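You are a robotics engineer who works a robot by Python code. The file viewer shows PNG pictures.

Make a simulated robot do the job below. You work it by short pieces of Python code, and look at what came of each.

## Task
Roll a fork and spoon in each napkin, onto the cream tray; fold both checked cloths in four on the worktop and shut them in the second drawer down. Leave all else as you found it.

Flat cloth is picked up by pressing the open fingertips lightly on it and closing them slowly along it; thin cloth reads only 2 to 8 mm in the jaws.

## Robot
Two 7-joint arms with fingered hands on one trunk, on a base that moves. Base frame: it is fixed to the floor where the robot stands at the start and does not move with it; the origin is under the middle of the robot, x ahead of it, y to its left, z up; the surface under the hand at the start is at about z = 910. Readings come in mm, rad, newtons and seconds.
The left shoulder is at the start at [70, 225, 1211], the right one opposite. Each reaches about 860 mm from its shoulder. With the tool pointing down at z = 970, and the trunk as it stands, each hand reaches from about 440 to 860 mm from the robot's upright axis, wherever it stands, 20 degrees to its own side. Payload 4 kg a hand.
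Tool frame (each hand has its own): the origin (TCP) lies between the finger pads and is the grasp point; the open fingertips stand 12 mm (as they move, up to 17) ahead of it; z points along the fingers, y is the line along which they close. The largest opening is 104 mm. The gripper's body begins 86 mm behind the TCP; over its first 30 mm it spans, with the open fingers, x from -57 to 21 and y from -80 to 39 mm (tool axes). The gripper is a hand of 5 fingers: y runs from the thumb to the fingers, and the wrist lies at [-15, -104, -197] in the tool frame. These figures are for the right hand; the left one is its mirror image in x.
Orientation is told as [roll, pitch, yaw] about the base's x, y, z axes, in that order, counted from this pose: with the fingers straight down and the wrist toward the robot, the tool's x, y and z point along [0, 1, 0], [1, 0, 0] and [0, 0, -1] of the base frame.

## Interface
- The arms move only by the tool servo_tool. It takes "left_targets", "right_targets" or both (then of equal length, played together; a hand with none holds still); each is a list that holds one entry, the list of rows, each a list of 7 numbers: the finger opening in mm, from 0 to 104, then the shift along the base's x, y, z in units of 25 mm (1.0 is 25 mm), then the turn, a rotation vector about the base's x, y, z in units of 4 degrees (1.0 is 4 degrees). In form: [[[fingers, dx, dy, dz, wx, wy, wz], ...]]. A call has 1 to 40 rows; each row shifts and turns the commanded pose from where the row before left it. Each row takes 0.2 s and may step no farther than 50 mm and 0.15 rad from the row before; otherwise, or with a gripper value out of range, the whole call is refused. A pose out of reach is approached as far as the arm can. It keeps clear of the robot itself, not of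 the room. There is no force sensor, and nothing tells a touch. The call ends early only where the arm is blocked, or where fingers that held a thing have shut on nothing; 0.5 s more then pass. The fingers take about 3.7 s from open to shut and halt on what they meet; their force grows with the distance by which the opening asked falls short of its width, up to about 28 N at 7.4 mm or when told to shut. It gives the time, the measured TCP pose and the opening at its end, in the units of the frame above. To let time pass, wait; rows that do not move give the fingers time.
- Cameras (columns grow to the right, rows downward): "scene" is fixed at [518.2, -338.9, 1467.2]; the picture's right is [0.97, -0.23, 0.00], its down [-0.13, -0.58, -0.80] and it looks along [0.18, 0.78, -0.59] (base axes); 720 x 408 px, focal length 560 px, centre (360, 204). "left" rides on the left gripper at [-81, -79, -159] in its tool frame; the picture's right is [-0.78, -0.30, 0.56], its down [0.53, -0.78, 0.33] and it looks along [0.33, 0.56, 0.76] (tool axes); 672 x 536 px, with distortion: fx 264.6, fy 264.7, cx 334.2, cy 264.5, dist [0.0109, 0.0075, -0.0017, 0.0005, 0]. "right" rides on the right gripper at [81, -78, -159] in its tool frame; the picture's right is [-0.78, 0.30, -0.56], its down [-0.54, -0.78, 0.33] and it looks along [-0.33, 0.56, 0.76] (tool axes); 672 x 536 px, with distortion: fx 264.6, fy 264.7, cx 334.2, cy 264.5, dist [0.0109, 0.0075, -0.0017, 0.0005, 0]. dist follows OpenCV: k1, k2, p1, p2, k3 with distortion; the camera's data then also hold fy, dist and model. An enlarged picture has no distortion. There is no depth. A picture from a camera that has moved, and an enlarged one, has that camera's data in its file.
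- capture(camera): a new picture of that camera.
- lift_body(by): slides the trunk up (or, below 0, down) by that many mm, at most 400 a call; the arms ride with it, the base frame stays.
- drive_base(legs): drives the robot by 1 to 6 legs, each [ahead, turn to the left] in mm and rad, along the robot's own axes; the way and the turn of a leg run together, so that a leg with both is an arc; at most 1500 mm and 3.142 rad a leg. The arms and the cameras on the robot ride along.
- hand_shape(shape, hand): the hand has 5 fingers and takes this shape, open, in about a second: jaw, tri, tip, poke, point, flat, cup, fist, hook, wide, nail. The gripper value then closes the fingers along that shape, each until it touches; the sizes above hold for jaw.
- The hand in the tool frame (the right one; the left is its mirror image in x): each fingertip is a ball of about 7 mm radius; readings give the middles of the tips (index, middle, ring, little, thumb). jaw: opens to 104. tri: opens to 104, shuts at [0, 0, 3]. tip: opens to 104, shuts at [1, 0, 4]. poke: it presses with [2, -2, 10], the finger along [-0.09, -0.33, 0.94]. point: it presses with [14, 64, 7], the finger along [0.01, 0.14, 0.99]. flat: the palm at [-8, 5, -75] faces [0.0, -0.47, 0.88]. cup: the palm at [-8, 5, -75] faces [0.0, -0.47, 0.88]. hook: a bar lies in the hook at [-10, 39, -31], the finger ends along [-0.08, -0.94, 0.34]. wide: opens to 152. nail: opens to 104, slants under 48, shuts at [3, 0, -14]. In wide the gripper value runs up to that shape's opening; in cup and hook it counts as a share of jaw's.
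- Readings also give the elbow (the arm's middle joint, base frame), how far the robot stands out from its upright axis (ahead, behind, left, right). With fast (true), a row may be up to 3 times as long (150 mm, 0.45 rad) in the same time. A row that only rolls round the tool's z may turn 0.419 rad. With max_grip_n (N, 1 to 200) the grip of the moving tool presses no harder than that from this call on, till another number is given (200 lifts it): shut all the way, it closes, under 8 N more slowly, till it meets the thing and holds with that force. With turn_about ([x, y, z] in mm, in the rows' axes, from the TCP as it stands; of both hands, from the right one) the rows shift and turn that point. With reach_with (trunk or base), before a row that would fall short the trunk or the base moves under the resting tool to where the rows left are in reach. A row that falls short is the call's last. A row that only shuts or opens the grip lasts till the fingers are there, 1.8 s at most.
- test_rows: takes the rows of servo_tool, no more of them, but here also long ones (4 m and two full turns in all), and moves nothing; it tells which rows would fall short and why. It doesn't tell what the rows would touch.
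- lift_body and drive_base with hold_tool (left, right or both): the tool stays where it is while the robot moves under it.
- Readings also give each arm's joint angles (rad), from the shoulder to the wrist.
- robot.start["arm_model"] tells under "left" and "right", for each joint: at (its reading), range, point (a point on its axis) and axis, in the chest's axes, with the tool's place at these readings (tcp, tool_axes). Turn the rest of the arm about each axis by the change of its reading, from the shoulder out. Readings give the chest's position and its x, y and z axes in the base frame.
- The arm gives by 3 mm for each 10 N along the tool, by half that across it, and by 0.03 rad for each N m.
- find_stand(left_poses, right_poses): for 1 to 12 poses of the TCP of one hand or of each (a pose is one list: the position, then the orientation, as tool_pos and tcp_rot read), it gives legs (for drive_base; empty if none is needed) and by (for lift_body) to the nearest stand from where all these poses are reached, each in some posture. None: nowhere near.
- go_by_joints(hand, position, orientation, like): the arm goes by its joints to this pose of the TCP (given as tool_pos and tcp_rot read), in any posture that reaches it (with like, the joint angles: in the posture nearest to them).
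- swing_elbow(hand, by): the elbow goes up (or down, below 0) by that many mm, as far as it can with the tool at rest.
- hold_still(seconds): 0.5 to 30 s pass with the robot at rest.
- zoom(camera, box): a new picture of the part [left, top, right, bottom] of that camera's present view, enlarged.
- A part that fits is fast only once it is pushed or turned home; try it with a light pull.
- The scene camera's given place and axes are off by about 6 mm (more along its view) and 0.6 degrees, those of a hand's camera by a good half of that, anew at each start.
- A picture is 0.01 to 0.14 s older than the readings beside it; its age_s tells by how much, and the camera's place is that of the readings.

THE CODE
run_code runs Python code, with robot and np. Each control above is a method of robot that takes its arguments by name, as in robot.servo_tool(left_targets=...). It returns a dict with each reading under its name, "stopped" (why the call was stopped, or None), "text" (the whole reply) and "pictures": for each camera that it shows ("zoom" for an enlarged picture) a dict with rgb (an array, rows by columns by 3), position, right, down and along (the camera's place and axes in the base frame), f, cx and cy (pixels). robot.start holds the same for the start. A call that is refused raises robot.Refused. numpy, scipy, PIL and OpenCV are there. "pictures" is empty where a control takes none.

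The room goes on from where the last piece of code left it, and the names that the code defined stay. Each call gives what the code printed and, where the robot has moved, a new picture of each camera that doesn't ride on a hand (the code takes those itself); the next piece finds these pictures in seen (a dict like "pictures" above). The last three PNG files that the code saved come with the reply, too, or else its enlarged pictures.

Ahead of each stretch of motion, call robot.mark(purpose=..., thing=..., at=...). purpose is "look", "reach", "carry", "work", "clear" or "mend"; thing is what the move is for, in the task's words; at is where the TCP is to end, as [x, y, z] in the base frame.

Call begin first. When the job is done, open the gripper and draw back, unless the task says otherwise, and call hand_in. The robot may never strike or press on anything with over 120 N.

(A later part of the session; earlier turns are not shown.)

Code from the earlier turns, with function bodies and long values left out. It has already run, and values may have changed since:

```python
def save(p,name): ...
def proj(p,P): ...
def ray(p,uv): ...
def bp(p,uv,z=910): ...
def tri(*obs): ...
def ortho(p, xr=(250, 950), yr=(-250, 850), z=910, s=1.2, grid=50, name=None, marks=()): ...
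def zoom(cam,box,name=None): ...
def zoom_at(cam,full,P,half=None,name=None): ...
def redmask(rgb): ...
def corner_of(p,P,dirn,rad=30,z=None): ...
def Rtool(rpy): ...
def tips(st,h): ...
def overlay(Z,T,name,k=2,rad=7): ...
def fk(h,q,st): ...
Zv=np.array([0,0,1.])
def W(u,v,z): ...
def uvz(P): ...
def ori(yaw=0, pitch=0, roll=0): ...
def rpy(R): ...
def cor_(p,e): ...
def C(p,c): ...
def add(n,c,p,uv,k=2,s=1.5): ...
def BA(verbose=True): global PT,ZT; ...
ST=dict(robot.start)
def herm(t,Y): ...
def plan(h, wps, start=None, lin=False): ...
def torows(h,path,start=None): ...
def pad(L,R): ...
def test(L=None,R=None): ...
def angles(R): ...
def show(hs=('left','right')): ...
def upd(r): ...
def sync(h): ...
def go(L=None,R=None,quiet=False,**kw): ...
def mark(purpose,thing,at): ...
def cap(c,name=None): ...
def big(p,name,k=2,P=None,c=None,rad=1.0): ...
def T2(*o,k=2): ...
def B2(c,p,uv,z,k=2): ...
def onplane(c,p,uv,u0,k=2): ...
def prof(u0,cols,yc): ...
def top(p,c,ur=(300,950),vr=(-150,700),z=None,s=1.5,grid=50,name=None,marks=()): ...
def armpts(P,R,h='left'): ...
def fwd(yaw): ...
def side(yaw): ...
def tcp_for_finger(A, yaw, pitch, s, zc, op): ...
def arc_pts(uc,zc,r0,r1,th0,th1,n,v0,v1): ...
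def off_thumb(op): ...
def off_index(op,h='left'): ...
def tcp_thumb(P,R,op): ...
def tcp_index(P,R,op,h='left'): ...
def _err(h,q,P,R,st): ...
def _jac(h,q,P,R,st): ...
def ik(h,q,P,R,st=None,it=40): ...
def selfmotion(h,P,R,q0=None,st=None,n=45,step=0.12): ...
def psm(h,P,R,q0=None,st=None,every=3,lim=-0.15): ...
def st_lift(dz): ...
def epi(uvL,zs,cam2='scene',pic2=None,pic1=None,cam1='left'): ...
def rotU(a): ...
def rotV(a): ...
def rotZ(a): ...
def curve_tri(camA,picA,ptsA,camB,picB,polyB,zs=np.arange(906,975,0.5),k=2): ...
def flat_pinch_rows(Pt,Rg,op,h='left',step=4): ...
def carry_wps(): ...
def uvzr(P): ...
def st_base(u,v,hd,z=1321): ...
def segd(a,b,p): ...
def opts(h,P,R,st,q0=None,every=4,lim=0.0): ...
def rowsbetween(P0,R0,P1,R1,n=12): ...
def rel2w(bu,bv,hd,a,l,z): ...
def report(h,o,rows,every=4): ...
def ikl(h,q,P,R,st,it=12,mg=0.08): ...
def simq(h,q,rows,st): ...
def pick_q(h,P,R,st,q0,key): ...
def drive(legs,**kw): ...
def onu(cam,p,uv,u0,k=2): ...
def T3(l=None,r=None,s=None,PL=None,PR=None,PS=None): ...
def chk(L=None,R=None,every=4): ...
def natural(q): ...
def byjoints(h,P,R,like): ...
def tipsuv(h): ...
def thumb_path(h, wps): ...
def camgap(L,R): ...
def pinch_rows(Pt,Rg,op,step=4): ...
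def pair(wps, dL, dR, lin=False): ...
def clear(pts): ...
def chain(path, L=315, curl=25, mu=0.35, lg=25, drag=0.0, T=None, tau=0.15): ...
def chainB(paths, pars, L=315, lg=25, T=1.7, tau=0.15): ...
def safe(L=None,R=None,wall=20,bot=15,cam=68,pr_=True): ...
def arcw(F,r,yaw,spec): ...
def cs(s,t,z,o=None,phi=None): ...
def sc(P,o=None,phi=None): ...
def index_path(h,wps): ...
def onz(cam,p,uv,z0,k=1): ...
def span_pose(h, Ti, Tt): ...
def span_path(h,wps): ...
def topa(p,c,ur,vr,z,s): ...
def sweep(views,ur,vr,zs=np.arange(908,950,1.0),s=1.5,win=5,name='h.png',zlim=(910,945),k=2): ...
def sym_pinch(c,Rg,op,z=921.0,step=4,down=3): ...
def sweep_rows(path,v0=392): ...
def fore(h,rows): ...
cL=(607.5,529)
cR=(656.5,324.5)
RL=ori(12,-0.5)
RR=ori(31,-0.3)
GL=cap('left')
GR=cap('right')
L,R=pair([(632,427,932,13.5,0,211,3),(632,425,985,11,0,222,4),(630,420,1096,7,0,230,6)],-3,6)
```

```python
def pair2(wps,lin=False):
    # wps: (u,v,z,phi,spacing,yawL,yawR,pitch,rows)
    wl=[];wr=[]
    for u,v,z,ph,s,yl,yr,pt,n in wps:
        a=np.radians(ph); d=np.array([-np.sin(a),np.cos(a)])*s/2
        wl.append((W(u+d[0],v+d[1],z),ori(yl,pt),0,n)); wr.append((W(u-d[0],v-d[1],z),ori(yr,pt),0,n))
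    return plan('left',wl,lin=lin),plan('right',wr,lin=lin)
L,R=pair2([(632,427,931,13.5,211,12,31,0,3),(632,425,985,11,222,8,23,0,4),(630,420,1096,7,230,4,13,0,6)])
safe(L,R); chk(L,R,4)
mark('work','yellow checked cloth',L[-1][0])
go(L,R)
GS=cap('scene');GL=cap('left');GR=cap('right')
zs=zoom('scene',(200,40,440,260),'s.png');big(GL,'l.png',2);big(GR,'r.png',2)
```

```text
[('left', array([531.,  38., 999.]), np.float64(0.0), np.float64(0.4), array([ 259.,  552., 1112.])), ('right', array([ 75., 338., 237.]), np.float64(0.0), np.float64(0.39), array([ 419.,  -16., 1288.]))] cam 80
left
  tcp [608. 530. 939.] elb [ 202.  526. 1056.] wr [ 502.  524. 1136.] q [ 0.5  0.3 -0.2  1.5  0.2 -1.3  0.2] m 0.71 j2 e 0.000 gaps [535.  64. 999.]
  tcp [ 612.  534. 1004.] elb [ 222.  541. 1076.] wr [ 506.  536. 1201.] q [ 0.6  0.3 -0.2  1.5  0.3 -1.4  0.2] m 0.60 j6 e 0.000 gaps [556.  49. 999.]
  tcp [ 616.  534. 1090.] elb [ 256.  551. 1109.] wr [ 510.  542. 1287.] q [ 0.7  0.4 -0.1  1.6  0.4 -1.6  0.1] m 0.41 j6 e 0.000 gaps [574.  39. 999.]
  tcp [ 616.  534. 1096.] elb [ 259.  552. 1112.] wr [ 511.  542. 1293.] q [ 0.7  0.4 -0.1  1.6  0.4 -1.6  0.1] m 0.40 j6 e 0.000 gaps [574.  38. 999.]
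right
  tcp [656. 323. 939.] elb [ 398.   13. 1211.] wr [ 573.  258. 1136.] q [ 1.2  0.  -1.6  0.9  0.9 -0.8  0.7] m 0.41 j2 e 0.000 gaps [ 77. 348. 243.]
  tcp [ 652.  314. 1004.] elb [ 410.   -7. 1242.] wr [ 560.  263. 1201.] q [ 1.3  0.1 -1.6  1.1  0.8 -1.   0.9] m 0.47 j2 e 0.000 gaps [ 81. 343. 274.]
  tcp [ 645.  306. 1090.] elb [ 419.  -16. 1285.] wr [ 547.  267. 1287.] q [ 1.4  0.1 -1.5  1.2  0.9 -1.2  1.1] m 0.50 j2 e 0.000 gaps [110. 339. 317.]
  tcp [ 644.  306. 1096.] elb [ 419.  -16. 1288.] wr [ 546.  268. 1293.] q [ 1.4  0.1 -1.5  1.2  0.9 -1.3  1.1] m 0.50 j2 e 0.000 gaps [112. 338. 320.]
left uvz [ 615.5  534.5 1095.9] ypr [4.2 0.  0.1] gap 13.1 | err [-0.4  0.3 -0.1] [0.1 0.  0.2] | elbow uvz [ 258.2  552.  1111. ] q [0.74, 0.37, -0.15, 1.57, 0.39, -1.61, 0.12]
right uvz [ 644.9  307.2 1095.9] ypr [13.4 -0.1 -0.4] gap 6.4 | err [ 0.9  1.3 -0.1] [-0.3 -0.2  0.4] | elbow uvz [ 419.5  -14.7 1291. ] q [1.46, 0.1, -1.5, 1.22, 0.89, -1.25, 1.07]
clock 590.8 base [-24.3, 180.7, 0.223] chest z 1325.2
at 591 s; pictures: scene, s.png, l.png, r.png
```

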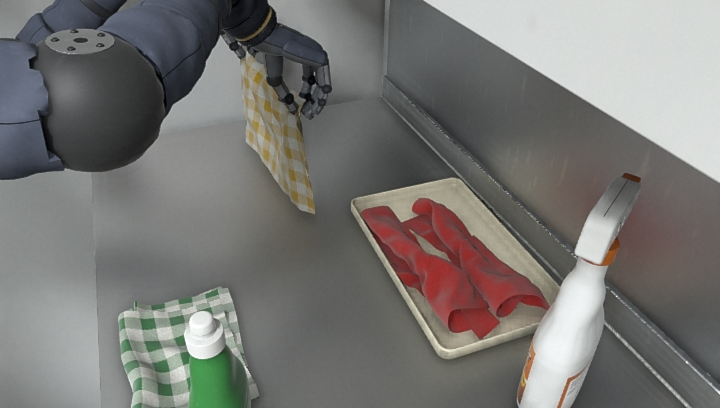

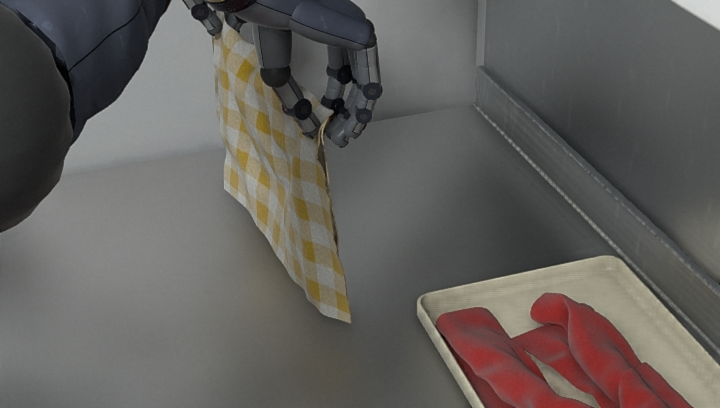

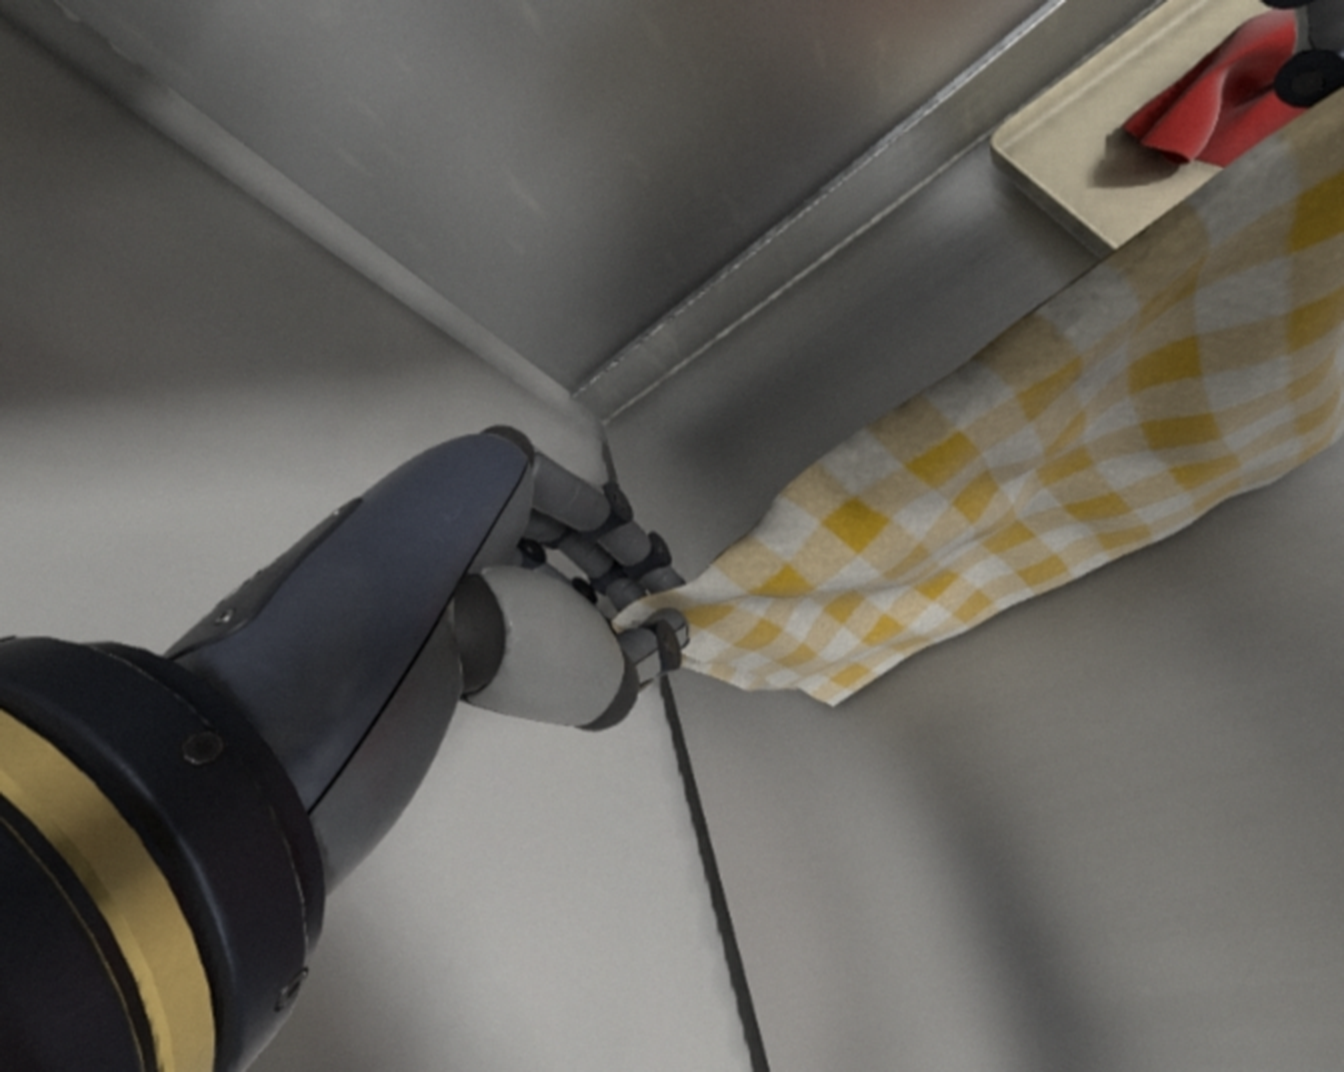

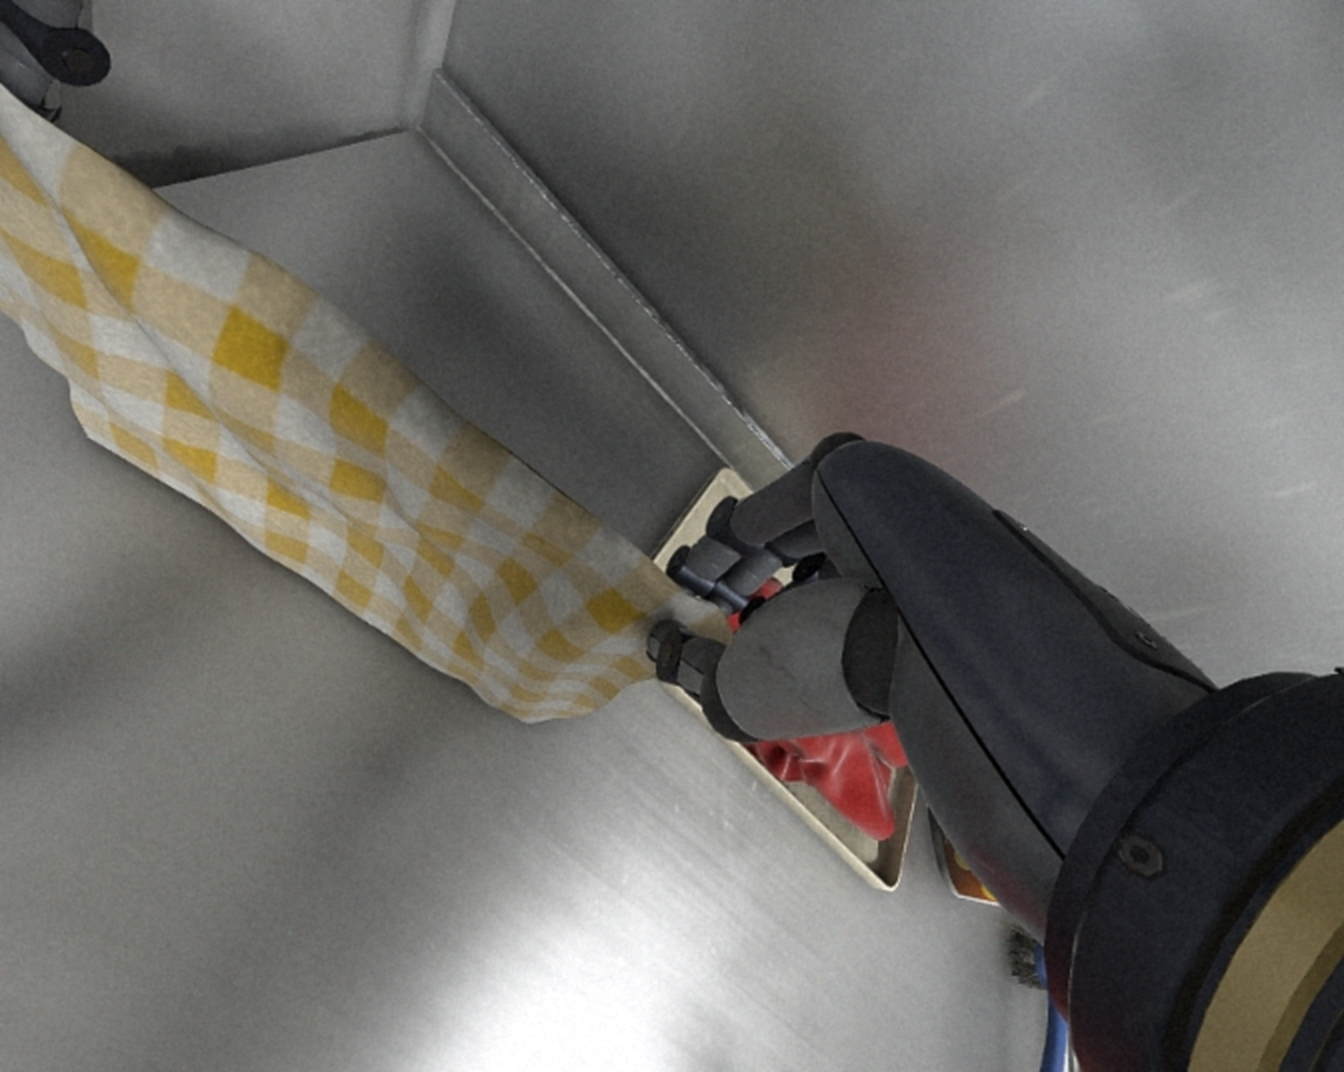

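```python
print(T2(('right',GR,(528/2,722/2)),('scene',zs,(351,322)),k=1),T2(('left',GL,(833/2,706/2)),('scene',zs,(224,188)),('right',GR,(88/2,436/2)),k=1))
paths={'E':[(0,1096),(110,1050),(175,995),(208,955),(218,940)],
 'F':[(0,1096),(120,1045),(190,985),(222,945)],
 'G':[(0,1096),(100,1050),(160,1000),(195,960),(208,942)],
 'H':[(0,1096),(115,1055),(185,1005),(222,962),(236,942)],
 'I':[(0,1096),(130,1045),(200,985),(232,945)],
 'J':[(0,1096),(110,1035),(175,980),(205,944)]}
pars=[(c,mu,dr,lg,ta) for c in (-30,0,30,50,65) for mu in (0.3,) for dr in (0.5,) for lg in (22,30) for ta in (0.12,0.2)]
X=chainS(list(paths.values()),pars,L=167,T=2.2)
for (k,p),x in zip(paths.items(),X):
    print(k,' '.join('%4d'%(p[-1][0]-y[-1,0]) for y in x))
```

```text
(array([648.1, 281.1, 917.1]), array([10.3, 10.3])) (array([602.4, 534.1, 924.7]), array([4.1, 0.6, 4.7]))
E  134  151  157  157  135  152  157  157  139  153  157  157  142  153  155  155  145  154   94   94
F  132  147  153  154  131  148  154  154  134  149  154  154  137  149  152  152  139  150   94   93
G  140  150  156  156  142  152  156  156  144  152  156  156  146  152  154  154  147  104   93   92
H  128  147  155  155  130  149  156  156  134  151  156  156  138  152  154  154  141  105   91   91
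I  126  145  153  154  124  146  153  154  127  148  154  154  131  149  152  152  134  149   93   93
J  144  151  154  154  143  151  155  155  142  150  155  155  145  151  153  153  148  151  100   95
at 591 s; pictures: none, as the robot has not moved
```

```python
zr=zoom('right',(220,260,380,380),'r.png'); zl=zoom('left',(295,240,455,370),'l.png'); z3=zoom('scene',(270,70,340,220),'s.png')
```

```text
at 595 s; pictures: r.png, l.png, s.png
```

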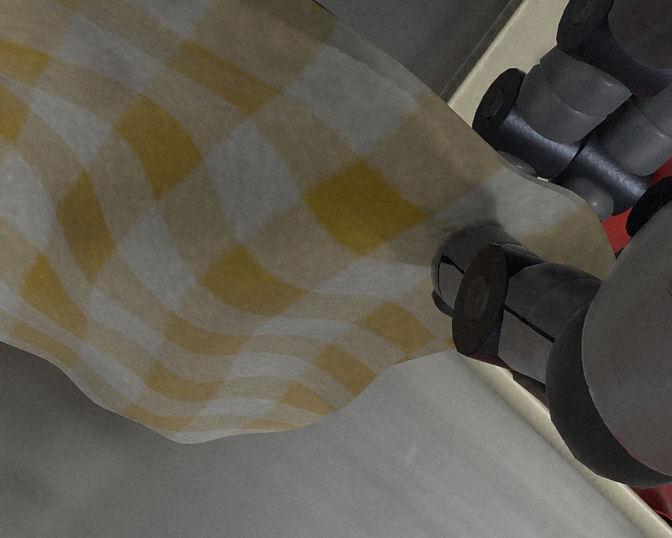

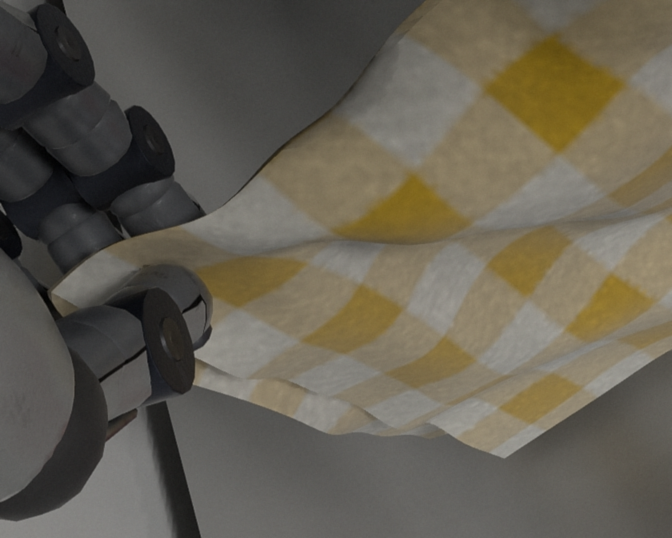

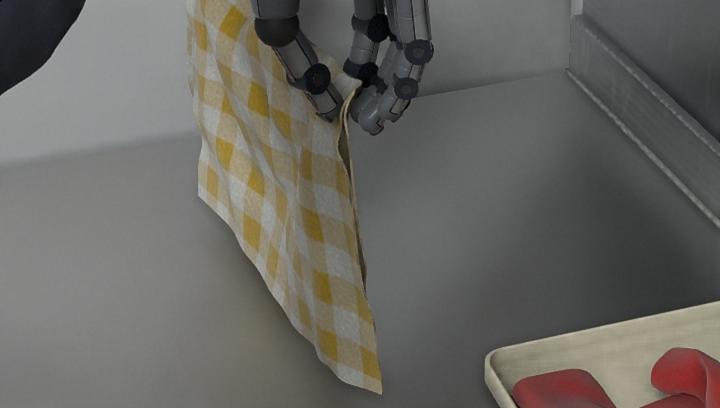

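```python
def sweep2(path,c0,ph,s,yl,yr,dv=0):
    L=[];R=[];a=np.radians(ph); d=np.array([-np.sin(a),np.cos(a)])*s/2; D=path[-1][0]
    for x,z,pt in path:
        c=np.array(c0)-x*np.array([np.cos(a),np.sin(a)])+np.array([0,dv*x/D])
        L.append((W(*(c+d),z),ori(yl,pt),0)); R.append((W(*(c-d),z),ori(yr,pt),0))
    return L,R
L,R=sweep2([(108,1037,0),(173,982,0),(203,946,0)],(630,420),7,230,4,13)
safe(L,R); chk(L,R,1)
r=robot.test_rows(left_targets=[torows('left',L)],right_targets=[torows('right',R)]); print(r['text'][:600])
```

```text
[('left', array([548.,  27., 999.]), np.float64(0.0), np.float64(0.34), array([  24.,  551., 1025.])), ('right', array([ 30., 351., 230.]), np.float64(0.0), np.float64(0.55), array([ 395.,  -59., 1198.]))] cam 81
left
  tcp [ 509.  521. 1037.] elb [ 155.  563. 1050.] wr [ 403.  529. 1234.] q [ 0.3  0.4 -0.1  2.   0.4 -1.6  0.2] m 0.38 j6 e 0.000 gaps [566.  27. 999.]
  tcp [444. 513. 982.] elb [  70.  558. 1029.] wr [ 339.  521. 1179.] q [ 0.1  0.4  0.   2.1  0.4 -1.5  0.2] m 0.37 j4 e 0.000 gaps [552.  32. 999.]
  tcp [414. 509. 946.] elb [  24.  551. 1025.] wr [ 309.  517. 1143.] q [-0.1  0.4  0.   2.2  0.3 -1.4  0.2] m 0.34 j4 e 0.000 gaps [548.  39. 999.]
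right
  tcp [ 537.  293. 1037.] elb [ 414.  -54. 1255.] wr [ 438.  255. 1234.] q [ 1.4  0.2 -1.6  1.7  0.7 -1.4  1.4] m 0.62 j2 e 0.000 gaps [ 71. 351. 287.]
  tcp [472. 285. 982.] elb [ 404.  -60. 1220.] wr [ 374.  247. 1179.] q [ 1.3  0.2 -1.7  1.8  0.6 -1.4  1.6] m 0.57 j6 e 0.000 gaps [ 43. 359. 252.]
  tcp [443. 281. 946.] elb [ 395.  -59. 1198.] wr [ 344.  243. 1143.] q [ 1.2  0.2 -1.8  1.9  0.5 -1.5  1.7] m 0.55 j6 e 0.000 gaps [ 30. 363. 230.]
every row is in reach
left fingertips at the last pose, as now bent (base frame): [[360.0, 554.0, 943.0], [358.0, 571.0, 943.0], [351.0, 587.0, 946.0], [351.0, 601.0, 958.0], [344.0, 556.0, 946.0]]
right fingertips at the last pose, as now bent (base frame): [[412.0, 344.0, 942.0], [416.0, 328.0, 943.0], [418.0, 312.0, 946.0], [425.0, 298.0, 958.0], [400.0, 335.0, 945.0]]
at 598 s; pictures: scene
```

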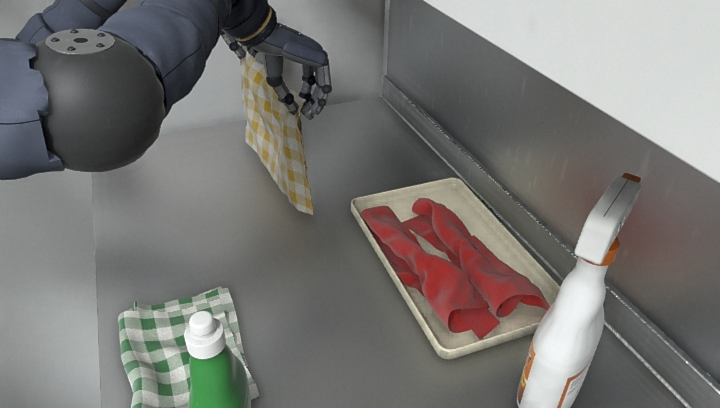

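```python
mark('work','yellow checked cloth',L[-1][0])
r=robot.swing_elbow(hand='left',by=-18); upd(r)
safe(L,R,wall=35,bot=25)
go(L,R,fast=True)
GS=cap('scene');GL=cap('left');GR=cap('right')
zs=zoom('scene',(110,110,350,290),'s.png')
top(GL,'left',(360,680),(220,600),z=914,s=3,grid=50,name='a.png')
top(GR,'right',(360,680),(220,600),z=914,s=3,grid=50,name='b.png')
```

```text
[('left', array([534.,  77., 999.]), np.float64(0.0), np.float64(0.29), array([ 44., 450., 997.])), ('right', array([ 30., 351., 230.]), np.float64(0.0), np.float64(0.55), array([ 395.,  -59., 1198.]))] cam 81
left uvz [413.5 509.9 946.4] ypr [ 4.3 -0.2  0.1] gap 13.1 | err [-1.   0.5  0.4] [ 0.2 -0.2  0.3] | elbow uvz [  31.4  487.9 1004. ] q [-0.09, 0.22, 0.14, 2.17, 0.27, -1.45, -0.01]
right uvz [442.6 282.  946. ] ypr [13.4 -0.3 -0.4] gap 6.4 | err [0.1 0.9 0. ] [-0.3 -0.4  0.4] | elbow uvz [ 396.   -57.1 1200. ] q [1.19, 0.22, -1.78, 1.85, 0.47, -1.45, 1.66]
clock 600.8 base [-24.2, 180.7, 0.221] chest z 1325.8
at 601 s; pictures: scene, s.png, a.png, b.png
```

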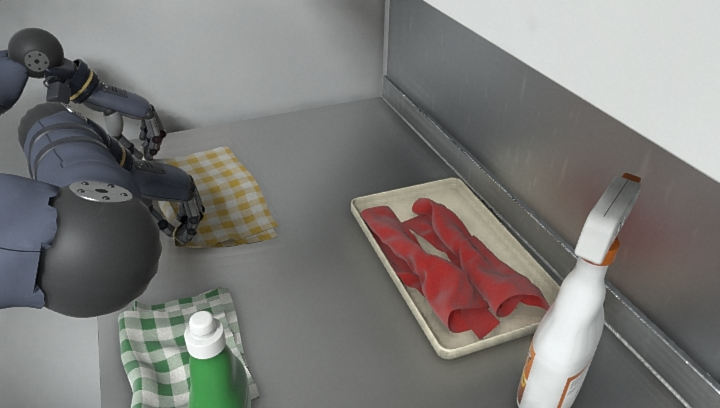

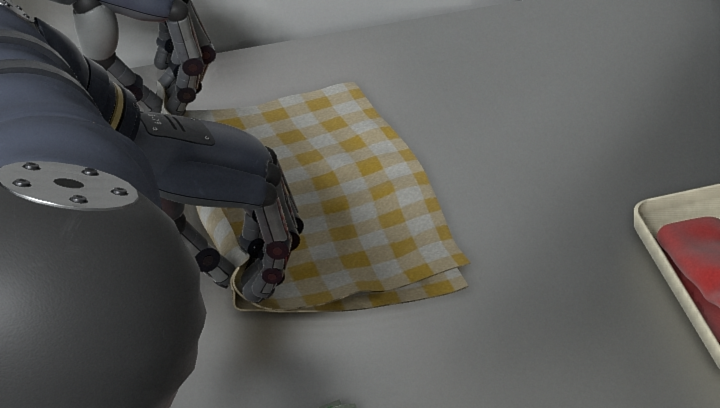

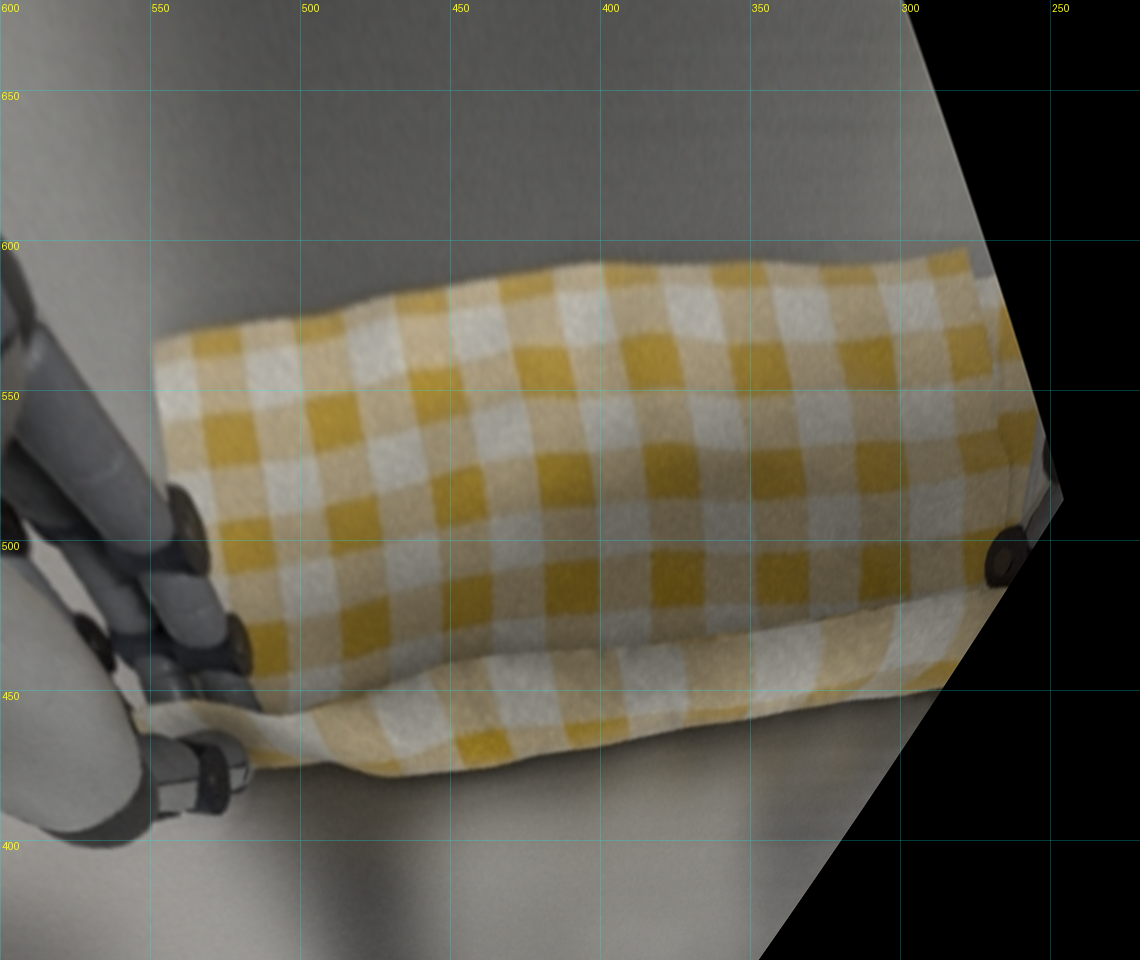

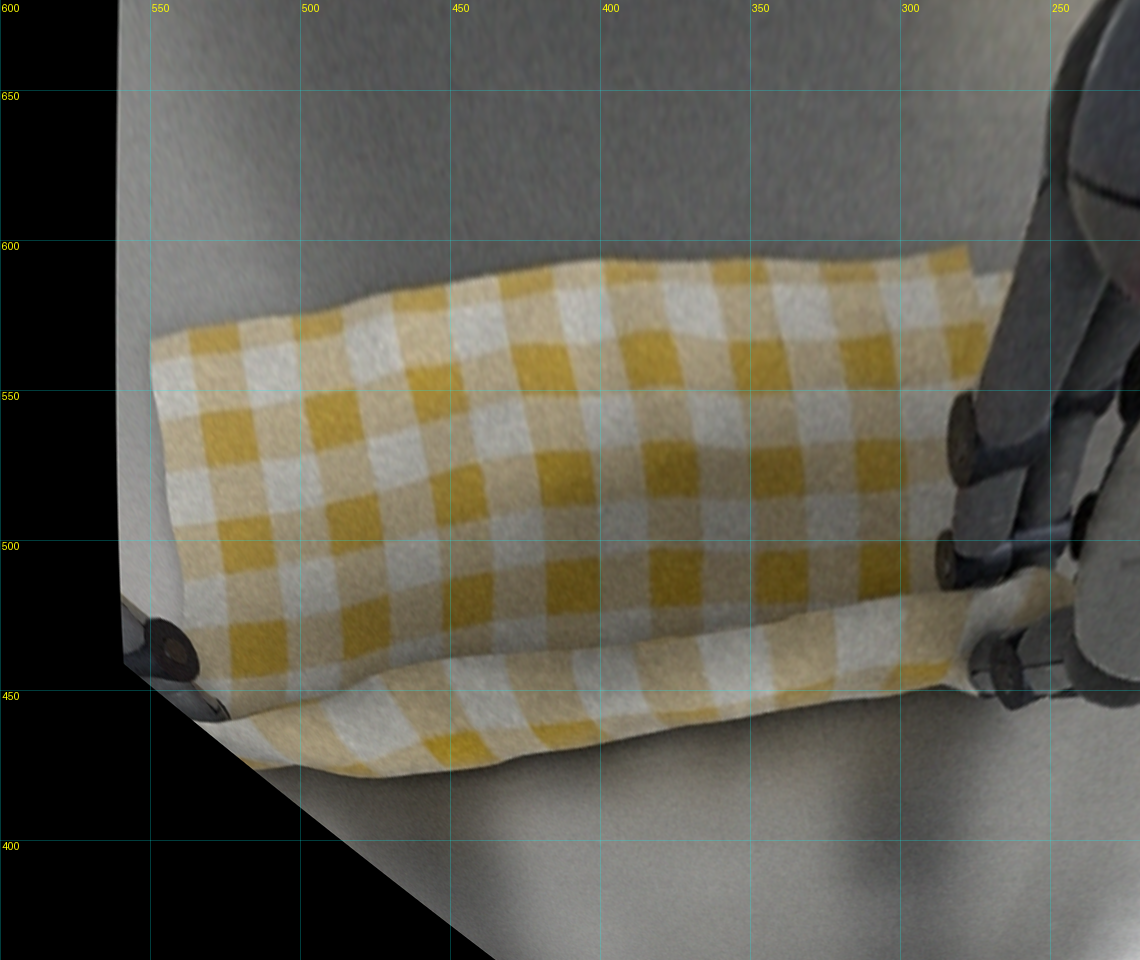

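```python
print([k for k in ST.keys()]); print(r['text'][:1500])
L,R=pair2([(419,394,937,7,230,4,13,-8,3)])
a=np.radians(7); f=W(np.cos(a),np.sin(a),0)
L+=plan('left',[(L[-1][0]-f*6+Zv*1,None,18,3),(L[-1][0]-f*15+Zv*7,None,40,4),(L[-1][0]+f*5+Zv*50,ori(0,0),50,3)],start=L[-1])
R+=plan('right',[(R[-1][0]-f*6+Zv*1,None,18,3),(R[-1][0]-f*15+Zv*7,None,40,4),(R[-1][0]+f*5+Zv*50,ori(18,0),50,3)],start=R[-1])
chk(L,R,3)
```

```text
['stopped', 'text', 'clock', 'left_tool_pos', 'left_tcp_rot', 'left_finger_gap', 'left_shape', 'left_fingertips', 'left_joint angles', 'left_elbow', 'right_tool_pos', 'right_tcp_rot', 'right_finger_gap', 'right_shape', 'right_fingertips', 'right_joint angles', 'right_elbow', 'trunk travel left (down, up)', 'robot x, y, heading', 'stands out', 'chest position', 'chest axes', 'pictures', 'arm_model', "right joints allow a turn about the tool's z of", "left joints allow a turn about the tool's z of", 'stopped in row 5 (left hand)', 'stopped in row 6 (left hand)', 'stopped in row 7 (left hand)', 'stopped in row 25 (left hand)']
clock: 599.5
left_tool_pos: [543.7, 607.5, 1095.9]
left_tcp_rot: [0.002, 0.0, 0.199]
left_finger_gap: 13.1
left_shape: jaw
left_fingertips: [[-5.7, 12.5, 3.0], [10.8, 12.9, 3.9], [28.6, 9.6, -1.2], [42.0, 11.6, -11.9], [-0.7, -2.7, -1.1]]
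left_joint angles: [0.735, 0.157, 0.084, 1.574, 0.161, -1.677, -0.101]
left_elbow: [211.0, 520.0, 1097.0]
right_tool_pos: [601.2, 386.0, 1095.9]
right_tcp_rot: [-0.007, -0.002, 0.361]
right_finger_gap: 6.4
right_shape: jaw
right_fingertips: [[5.1, 10.3, 3.7], [-10.7, 8.5, 3.3], [-27.2, 5.5, 0.4], [-42.7, 7.0, -11.2], [0.8, -3.6, 0.5]]
right_joint angles: [1.461, 0.098, -1.503, 1.222, 0.887, -1.246, 1.068]
right_elbow: [418.0, 38.0, 1291.0]
trunk travel left (down, up): [-821.0, 119.0]
robot x, y, heading: [-24.3, 180.7, 0.223]
stands out: [710.0, 270.0, 350.0, 310.0]
chest position: [-22.9, 182.5, 1325.5]
chest axes: [[0.9753, 0.2207, -0.0002], [-0.2207, 0.9753, -0.0004], [0.0001, 0.0004, 1.0]]
left
  tcp [405. 508. 937.] elb [ -14.  474. 1007.] wr [ 273.  514. 1118.] q [-0.2  0.2  0.2  2.2  0.3 -1.2 -0.1] m 0.30 j4 e 0.000 gaps [551.  92. 999.]
  tcp [399. 507. 938.] elb [ -20.  473. 1008.] wr [ 267.  513. 1119.] q [-0.3  0.2  0.2  2.2  0.3 -1.2 -0.1] m 0.28 j4 e 0.000 gaps [552.  93. 999.]
  tcp [391. 506. 942.] elb [ -27.  472. 1009.] wr [ 259.  512. 1122.] q [-0.3  0.2  0.2  2.3  0.3 -1.2 -0. ] m 0.25 j4 e 0.000 gaps [554.  94. 999.]
  tcp [405. 508. 976.] elb [  29.  502. 1008.] wr [ 293.  521. 1170.] q [-0.1  0.3  0.2  2.3  0.4 -1.5 -0. ] m 0.25 j4 e 0.000 gaps [561.  85. 999.]
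  tcp [410. 509. 987.] elb [  49.  511. 1010.] wr [ 305.  524. 1184.] q [-0.   0.3  0.2  2.2  0.4 -1.6 -0. ] m 0.27 j4 e 0.000 gaps [563.  79. 999.]
right
  tcp [433. 280. 937.] elb [ 390.  -56. 1186.] wr [ 309.  236. 1118.] q [ 1.1  0.2 -1.9  1.9  0.3 -1.5  1.8] m 0.50 j6 e 0.000 gaps [ 26. 370. 218.]
  tcp [427. 279. 938.] elb [ 389.  -56. 1185.] wr [ 303.  235. 1119.] q [ 1.1  0.2 -1.9  1.9  0.3 -1.5  1.8] m 0.48 j6 e 0.000 gaps [ 26. 371. 217.]
  tcp [419. 278. 942.] elb [ 389.  -56. 1184.] wr [ 295.  234. 1122.] q [ 1.1  0.2 -1.9  1.9  0.3 -1.6  1.8] m 0.46 j6 e 0.000 gaps [ 26. 372. 216.]
  tcp [433. 280. 976.] elb [ 401.  -66. 1214.] wr [ 330.  234. 1170.] q [ 1.2  0.2 -1.8  2.   0.5 -1.5  1.6] m 0.53 j6 e 0.000 gaps [ 38. 372. 246.]
  tcp [438. 280. 987.] elb [ 404.  -68. 1224.] wr [ 343.  234. 1184.] q [ 1.3  0.3 -1.7  1.9  0.6 -1.5  1.6] m 0.55 j6 e 0.000 gaps [ 44. 372. 256.]
at 601 s; pictures: none, as the robot has not moved
```

```python
safe(L,R,bot=22)
mark('clear','yellow checked cloth',L[-1][0])
go(L,R)
GS=cap('scene');GL=cap('left');GR=cap('right')
zs=zoom('scene',(110,110,350,290),'s.png')
top(GL,'left',(340,660),(220,600),z=914,s=3,grid=50,name='a.png')
top(GR,'right',(340,660),(220,600),z=914,s=3,grid=50,name='b.png')
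```

```text
[('left', array([549.,  79., 999.]), np.float64(0.0), np.float64(0.24), array([  49.,  511., 1010.])), ('right', array([ 26., 365., 216.]), np.float64(0.0), np.float64(0.45), array([ 404.,  -68., 1224.]))] cam 82
left uvz [409.7 509.2 986.8] ypr [-0.1  0.4  0. ] gap 48.8 | err [-0.2  0.4 -0.2] [-0.   0.4 -0.1] | elbow uvz [  47.7  521.1 1013. ] q [-0.03, 0.32, 0.14, 2.24, 0.4, -1.58, 0.01]
right uvz [438.1 281.7 987.5] ypr [18.  -0.2 -0.2] gap 48.1 | err [0.1 1.3 0.5] [-0.1 -0.3  0. ] | elbow uvz [ 403.8  -67.1 1223. ] q [1.26, 0.25, -1.73, 1.94, 0.55, -1.46, 1.59]
clock 604.6 base [-24.4, 180.7, 0.223] chest z 1325.7
at 605 s; pictures: scene, s.png, a.png, b.png
```

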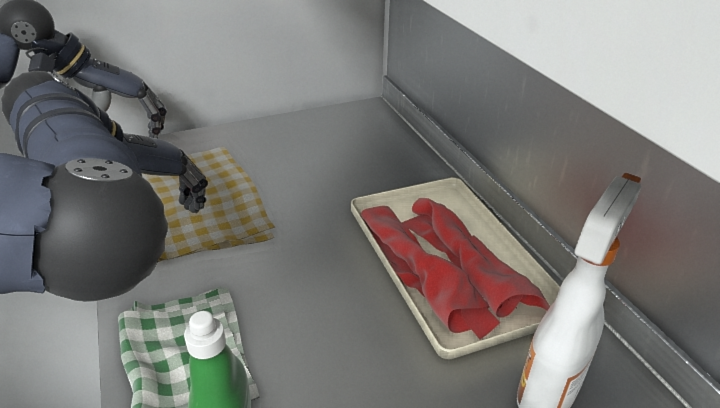

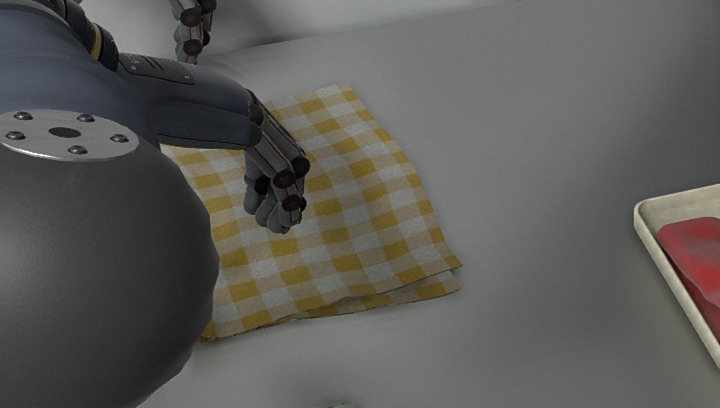

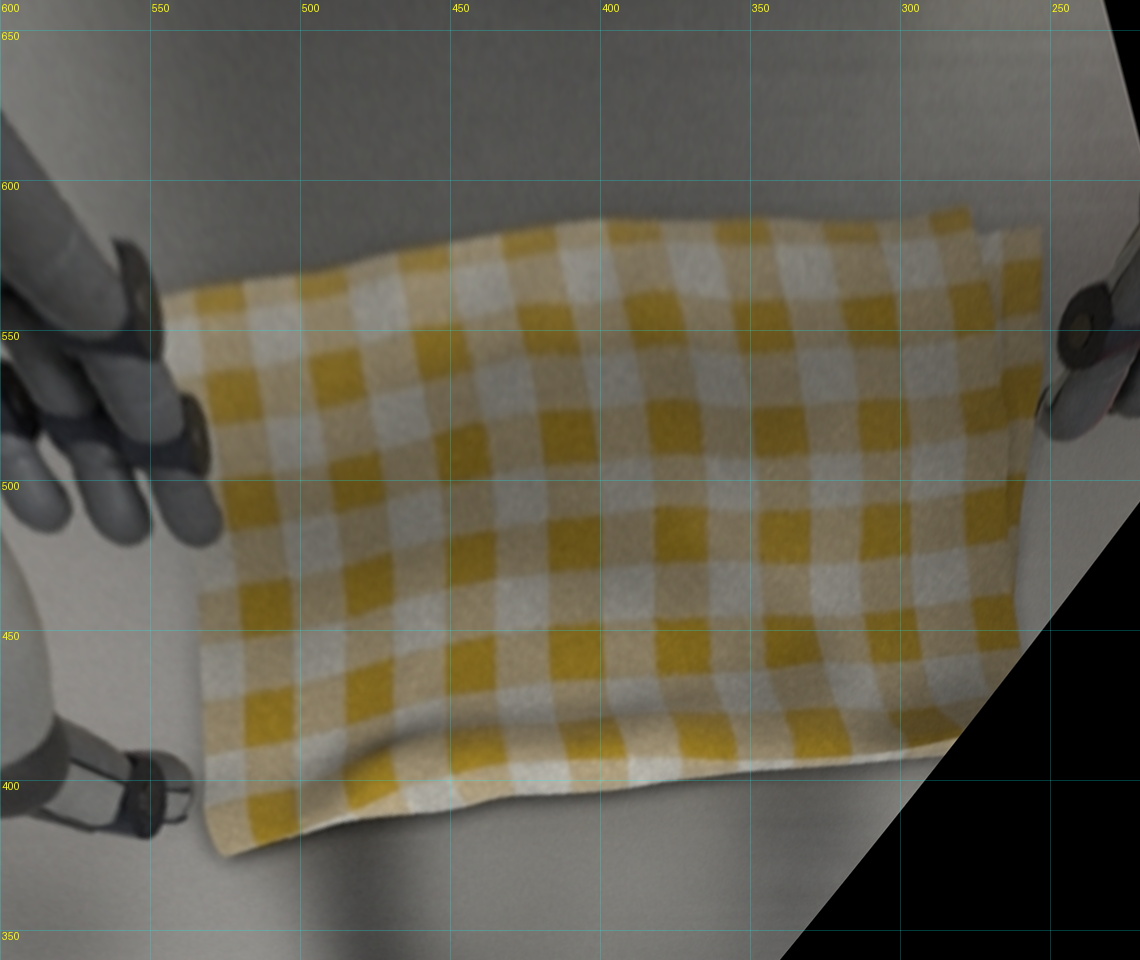

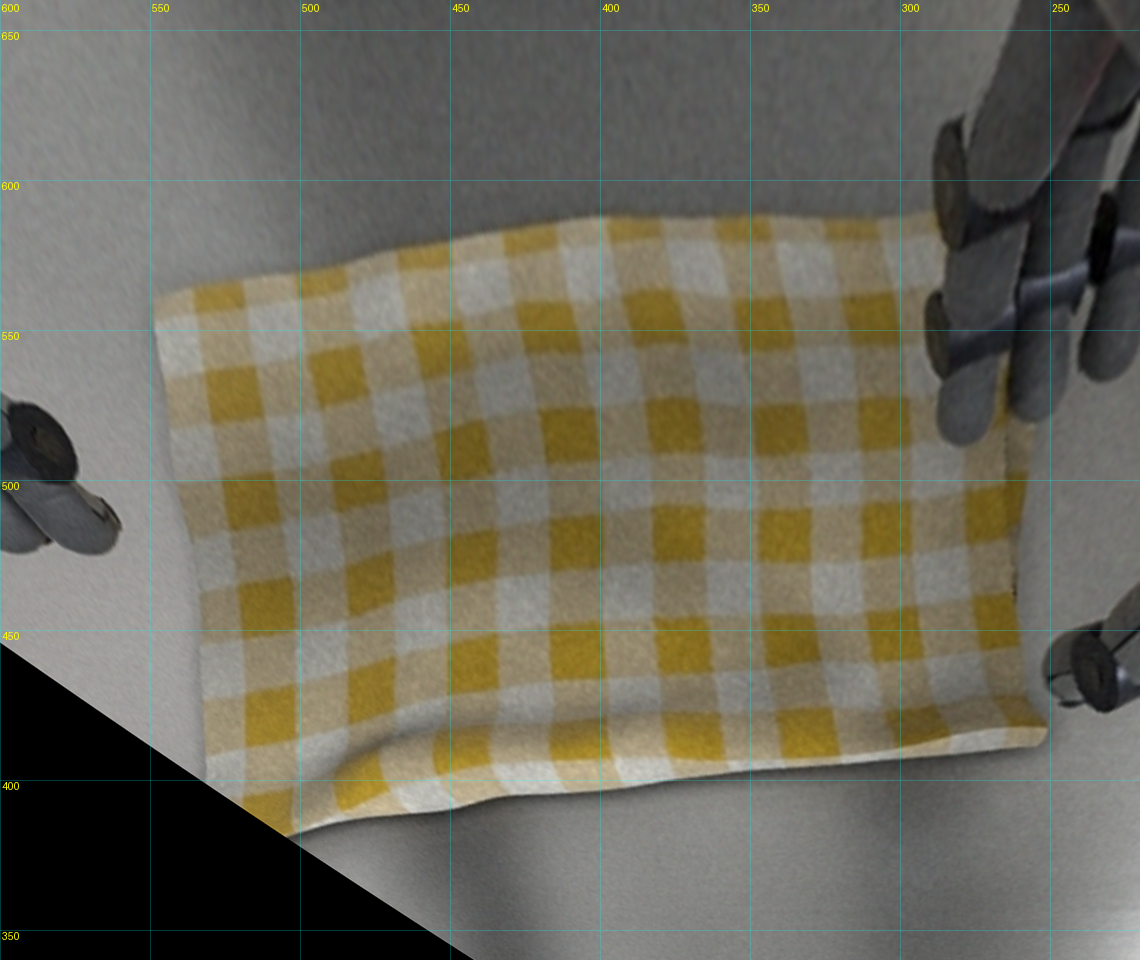

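```python
YL,YR=-86,94
L=plan('left',[(W(510,480,995),ori(-25,0),56,6),(W(561,400,955),ori(YL,-0.5),60,11)])
R=plan('right',[(W(436,285,990),ori(30,0),54,4),(W(424,397,955),ori(YR,-0.5),60,13)])
chk(L,R,2); print(camgap(L,R))
def handgap(L,R):
    # least distance between rough sphere models of the two hands
    pts=np.array([[0,40,-5,14],[-25,40,-5,14],[0,-38,-5,12],[-5,45,-60,22],[-35,45,-60,22],[-18,0,-100,42],[-15,-55,-145,42],[-15,-104,-197,45],[81,-78,-159,30],[0,-55,-70,25]],float)
    m=999
    for a,b in zip(*pad(L,R)):
        A=a[0]+(pts[:,:3]*[-1,1,1])@a[1].T; B=b[0]+pts[:,:3]@b[1].T
        m=min(m,(np.linalg.norm(A[:,None]-B[None],axis=2)-pts[:,3][:,None]-pts[:,3][None]).min())
    return round(m)
print(handgap(L,R))
```

```text
left
  tcp [432. 503. 989.] elb [  69.  527. 1016.] wr [ 329.  526. 1186.] q [ 0.   0.3  0.1  2.2  0.4 -1.6 -0. ] m 0.34 j4 e 0.000 gaps [561.  63. 999.]
  tcp [477. 492. 993.] elb [ 115.  538. 1027.] wr [ 379.  532. 1190.] q [ 0.2  0.4  0.   2.   0.5 -1.5 -0.2] m 0.46 j6 e 0.000 gaps [560.  52. 999.]
  tcp [510. 480. 995.] elb [ 151.  545. 1040.] wr [ 422.  538. 1192.] q [ 0.3  0.4 -0.   1.9  0.7 -1.5 -0.3] m 0.48 j6 e 0.000 gaps [561.  45. 999.]
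  tcp [525. 467. 992.] elb [ 172.  549. 1051.] wr [ 450.  541. 1189.] q [ 0.4  0.4 -0.1  1.7  0.8 -1.5 -0.5] m 0.48 j6 e 0.000 gaps [562.  41. 999.]
  tcp [539. 448. 983.] elb [ 196.  549. 1063.] wr [ 484.  539. 1180.] q [ 0.5  0.4 -0.1  1.6  0.9 -1.5 -0.7] m 0.46 j6 e 0.000 gaps [558.  41. 999.]
  tcp [549. 429. 972.] elb [ 223.  543. 1077.] wr [ 519.  531. 1169.] q [ 0.6  0.4 -0.2  1.4  1.  -1.6 -1. ] m 0.43 j6 e 0.000 gaps [548.  47. 999.]
  tcp [557. 412. 962.] elb [ 246.  534. 1090.] wr [ 549.  519. 1159.] q [ 0.7  0.3 -0.3  1.3  1.1 -1.6 -1.2] m 0.38 j6 e 0.000 gaps [536.  56. 999.]
  tcp [560. 401. 956.] elb [ 261.  526. 1099.] wr [ 566.  509. 1152.] q [ 0.7  0.3 -0.3  1.2  1.1 -1.7 -1.3] m 0.36 j6 e 0.000 gaps [527.  64. 999.]
  tcp [561. 400. 955.] elb [ 263.  524. 1100.] wr [ 569.  507. 1151.] q [ 0.7  0.3 -0.3  1.2  1.1 -1.7 -1.3] m 0.35 j6 e 0.000 gaps [525.  66. 999.]
right
  tcp [437. 282. 988.] elb [ 404.  -74. 1227.] wr [ 346.  228. 1186.] q [ 1.3  0.3 -1.7  2.   0.6 -1.4  1.5] m 0.56 j4 e 0.000 gaps [ 46. 378. 259.]
  tcp [436. 285. 990.] elb [ 405.  -83. 1235.] wr [ 353.  220. 1187.] q [ 1.3  0.3 -1.7  2.   0.6 -1.3  1.4] m 0.55 j4 e 0.000 gaps [ 51. 386. 267.]
  tcp [434. 295. 988.] elb [ 406.  -86. 1241.] wr [ 363.  217. 1185.] q [ 1.3  0.3 -1.8  1.9  0.6 -1.2  1.3] m 0.57 j4 e 0.000 gaps [ 56. 389. 273.]
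  tcp [432. 314. 982.] elb [ 409.  -79. 1248.] wr [ 378.  222. 1179.] q [ 1.3  0.3 -1.8  1.9  0.7 -1.   1.1] m 0.64 j4 e 0.000 gaps [ 62. 384. 280.]
  tcp [430. 338. 975.] elb [ 414.  -62. 1258.] wr [ 398.  236. 1171.] q [ 1.4  0.2 -1.8  1.8  0.8 -0.8  0.8] m 0.64 j2 e 0.000 gaps [ 73. 370. 290.]
  tcp [427. 362. 967.] elb [ 417.  -35. 1271.] wr [ 418.  256. 1163.] q [ 1.4  0.2 -1.9  1.6  1.1 -0.6  0.5] m 0.56 j2 e 0.000 gaps [ 91. 350. 303.]
  tcp [425. 383. 960.] elb [ 417.  -10. 1276.] wr [ 435.  276. 1156.] q [ 1.4  0.1 -1.9  1.5  1.4 -0.5  0.1] m 0.48 j2 e 0.000 gaps [106. 330. 308.]
  tcp [424. 395. 956.] elb [ 414.    3. 1267.] wr [ 445.  290. 1152.] q [ 1.4  0.  -1.9  1.4  1.6 -0.5 -0.2] m 0.44 j2 e 0.000 gaps [105. 316. 299.]
  tcp [424. 397. 955.] elb [ 414.    5. 1265.] wr [ 446.  292. 1151.] q [ 1.4  0.  -1.9  1.4  1.6 -0.6 -0.2] m 0.44 j2 e 0.000 gaps [104. 314. 297.]
96.29019955976008
29
at 605 s; pictures: none, as the robot has not moved
```

```python
safe(L,R)
mark('reach','yellow checked cloth',W(561,400,921))
go(L,R)
GS=cap('scene');GL=cap('left');GR=cap('right')
mk=[uvz(t)[:2] for t in tips(ST,'left')]+[uvz(t)[:2] for t in tips(ST,'right')]
zs=zoom('scene',(110,110,350,290),'s.png')
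top(GL,'left',(340,660),(220,600),z=914,s=3,grid=50,name='a.png',marks=mk)
top(GR,'right',(340,660),(220,600),z=914,s=3,grid=50,name='b.png',marks=mk)
print(tipsuv('left'),tipsuv('right'))
```

```text
[('left', array([525.,  40., 999.]), np.float64(0.0), np.float64(0.29), array([ 263.,  524., 1100.])), ('right', array([ 44., 314., 256.]), np.float64(0.0), np.float64(0.44), array([ 414.,    5., 1265.]))] cam 96
left uvz [560.4 400.9 954.9] ypr [-86.1  -0.3   0.2] gap 58.2 | err [-0.6  0.9 -0.1] [ 0.3 -0.2 -0.1] | elbow uvz [ 261.8  524.3 1099. ] q [0.72, 0.29, -0.34, 1.17, 1.09, -1.66, -1.31]
right uvz [424.2 399.1 955.3] ypr [94.  -0.8  0. ] gap 59.1 | err [0.2 2.1 0.3] [ 0.3  0.1 -0. ] | elbow uvz [ 413.8    4.2 1261. ] q [1.39, 0.04, -1.9, 1.41, 1.57, -0.57, -0.2]
clock 608.5 base [-24.3, 180.7, 0.223] chest z 1325.6
[[556.5 365.  951. ]
 [574.4 364.5 951.8]
 [590.5 365.6 955.5]
 [604.  365.3 967.4]
 [557.6 437.9 951.5]] [[415.3 434.4 951.4]
 [432.4 435.9 951.8]
 [450.  438.  956.1]
 [463.7 440.5 968.6]
 [427.3 361.9 952. ]]
at 608 s; pictures: scene, s.png, a.png, b.png
```

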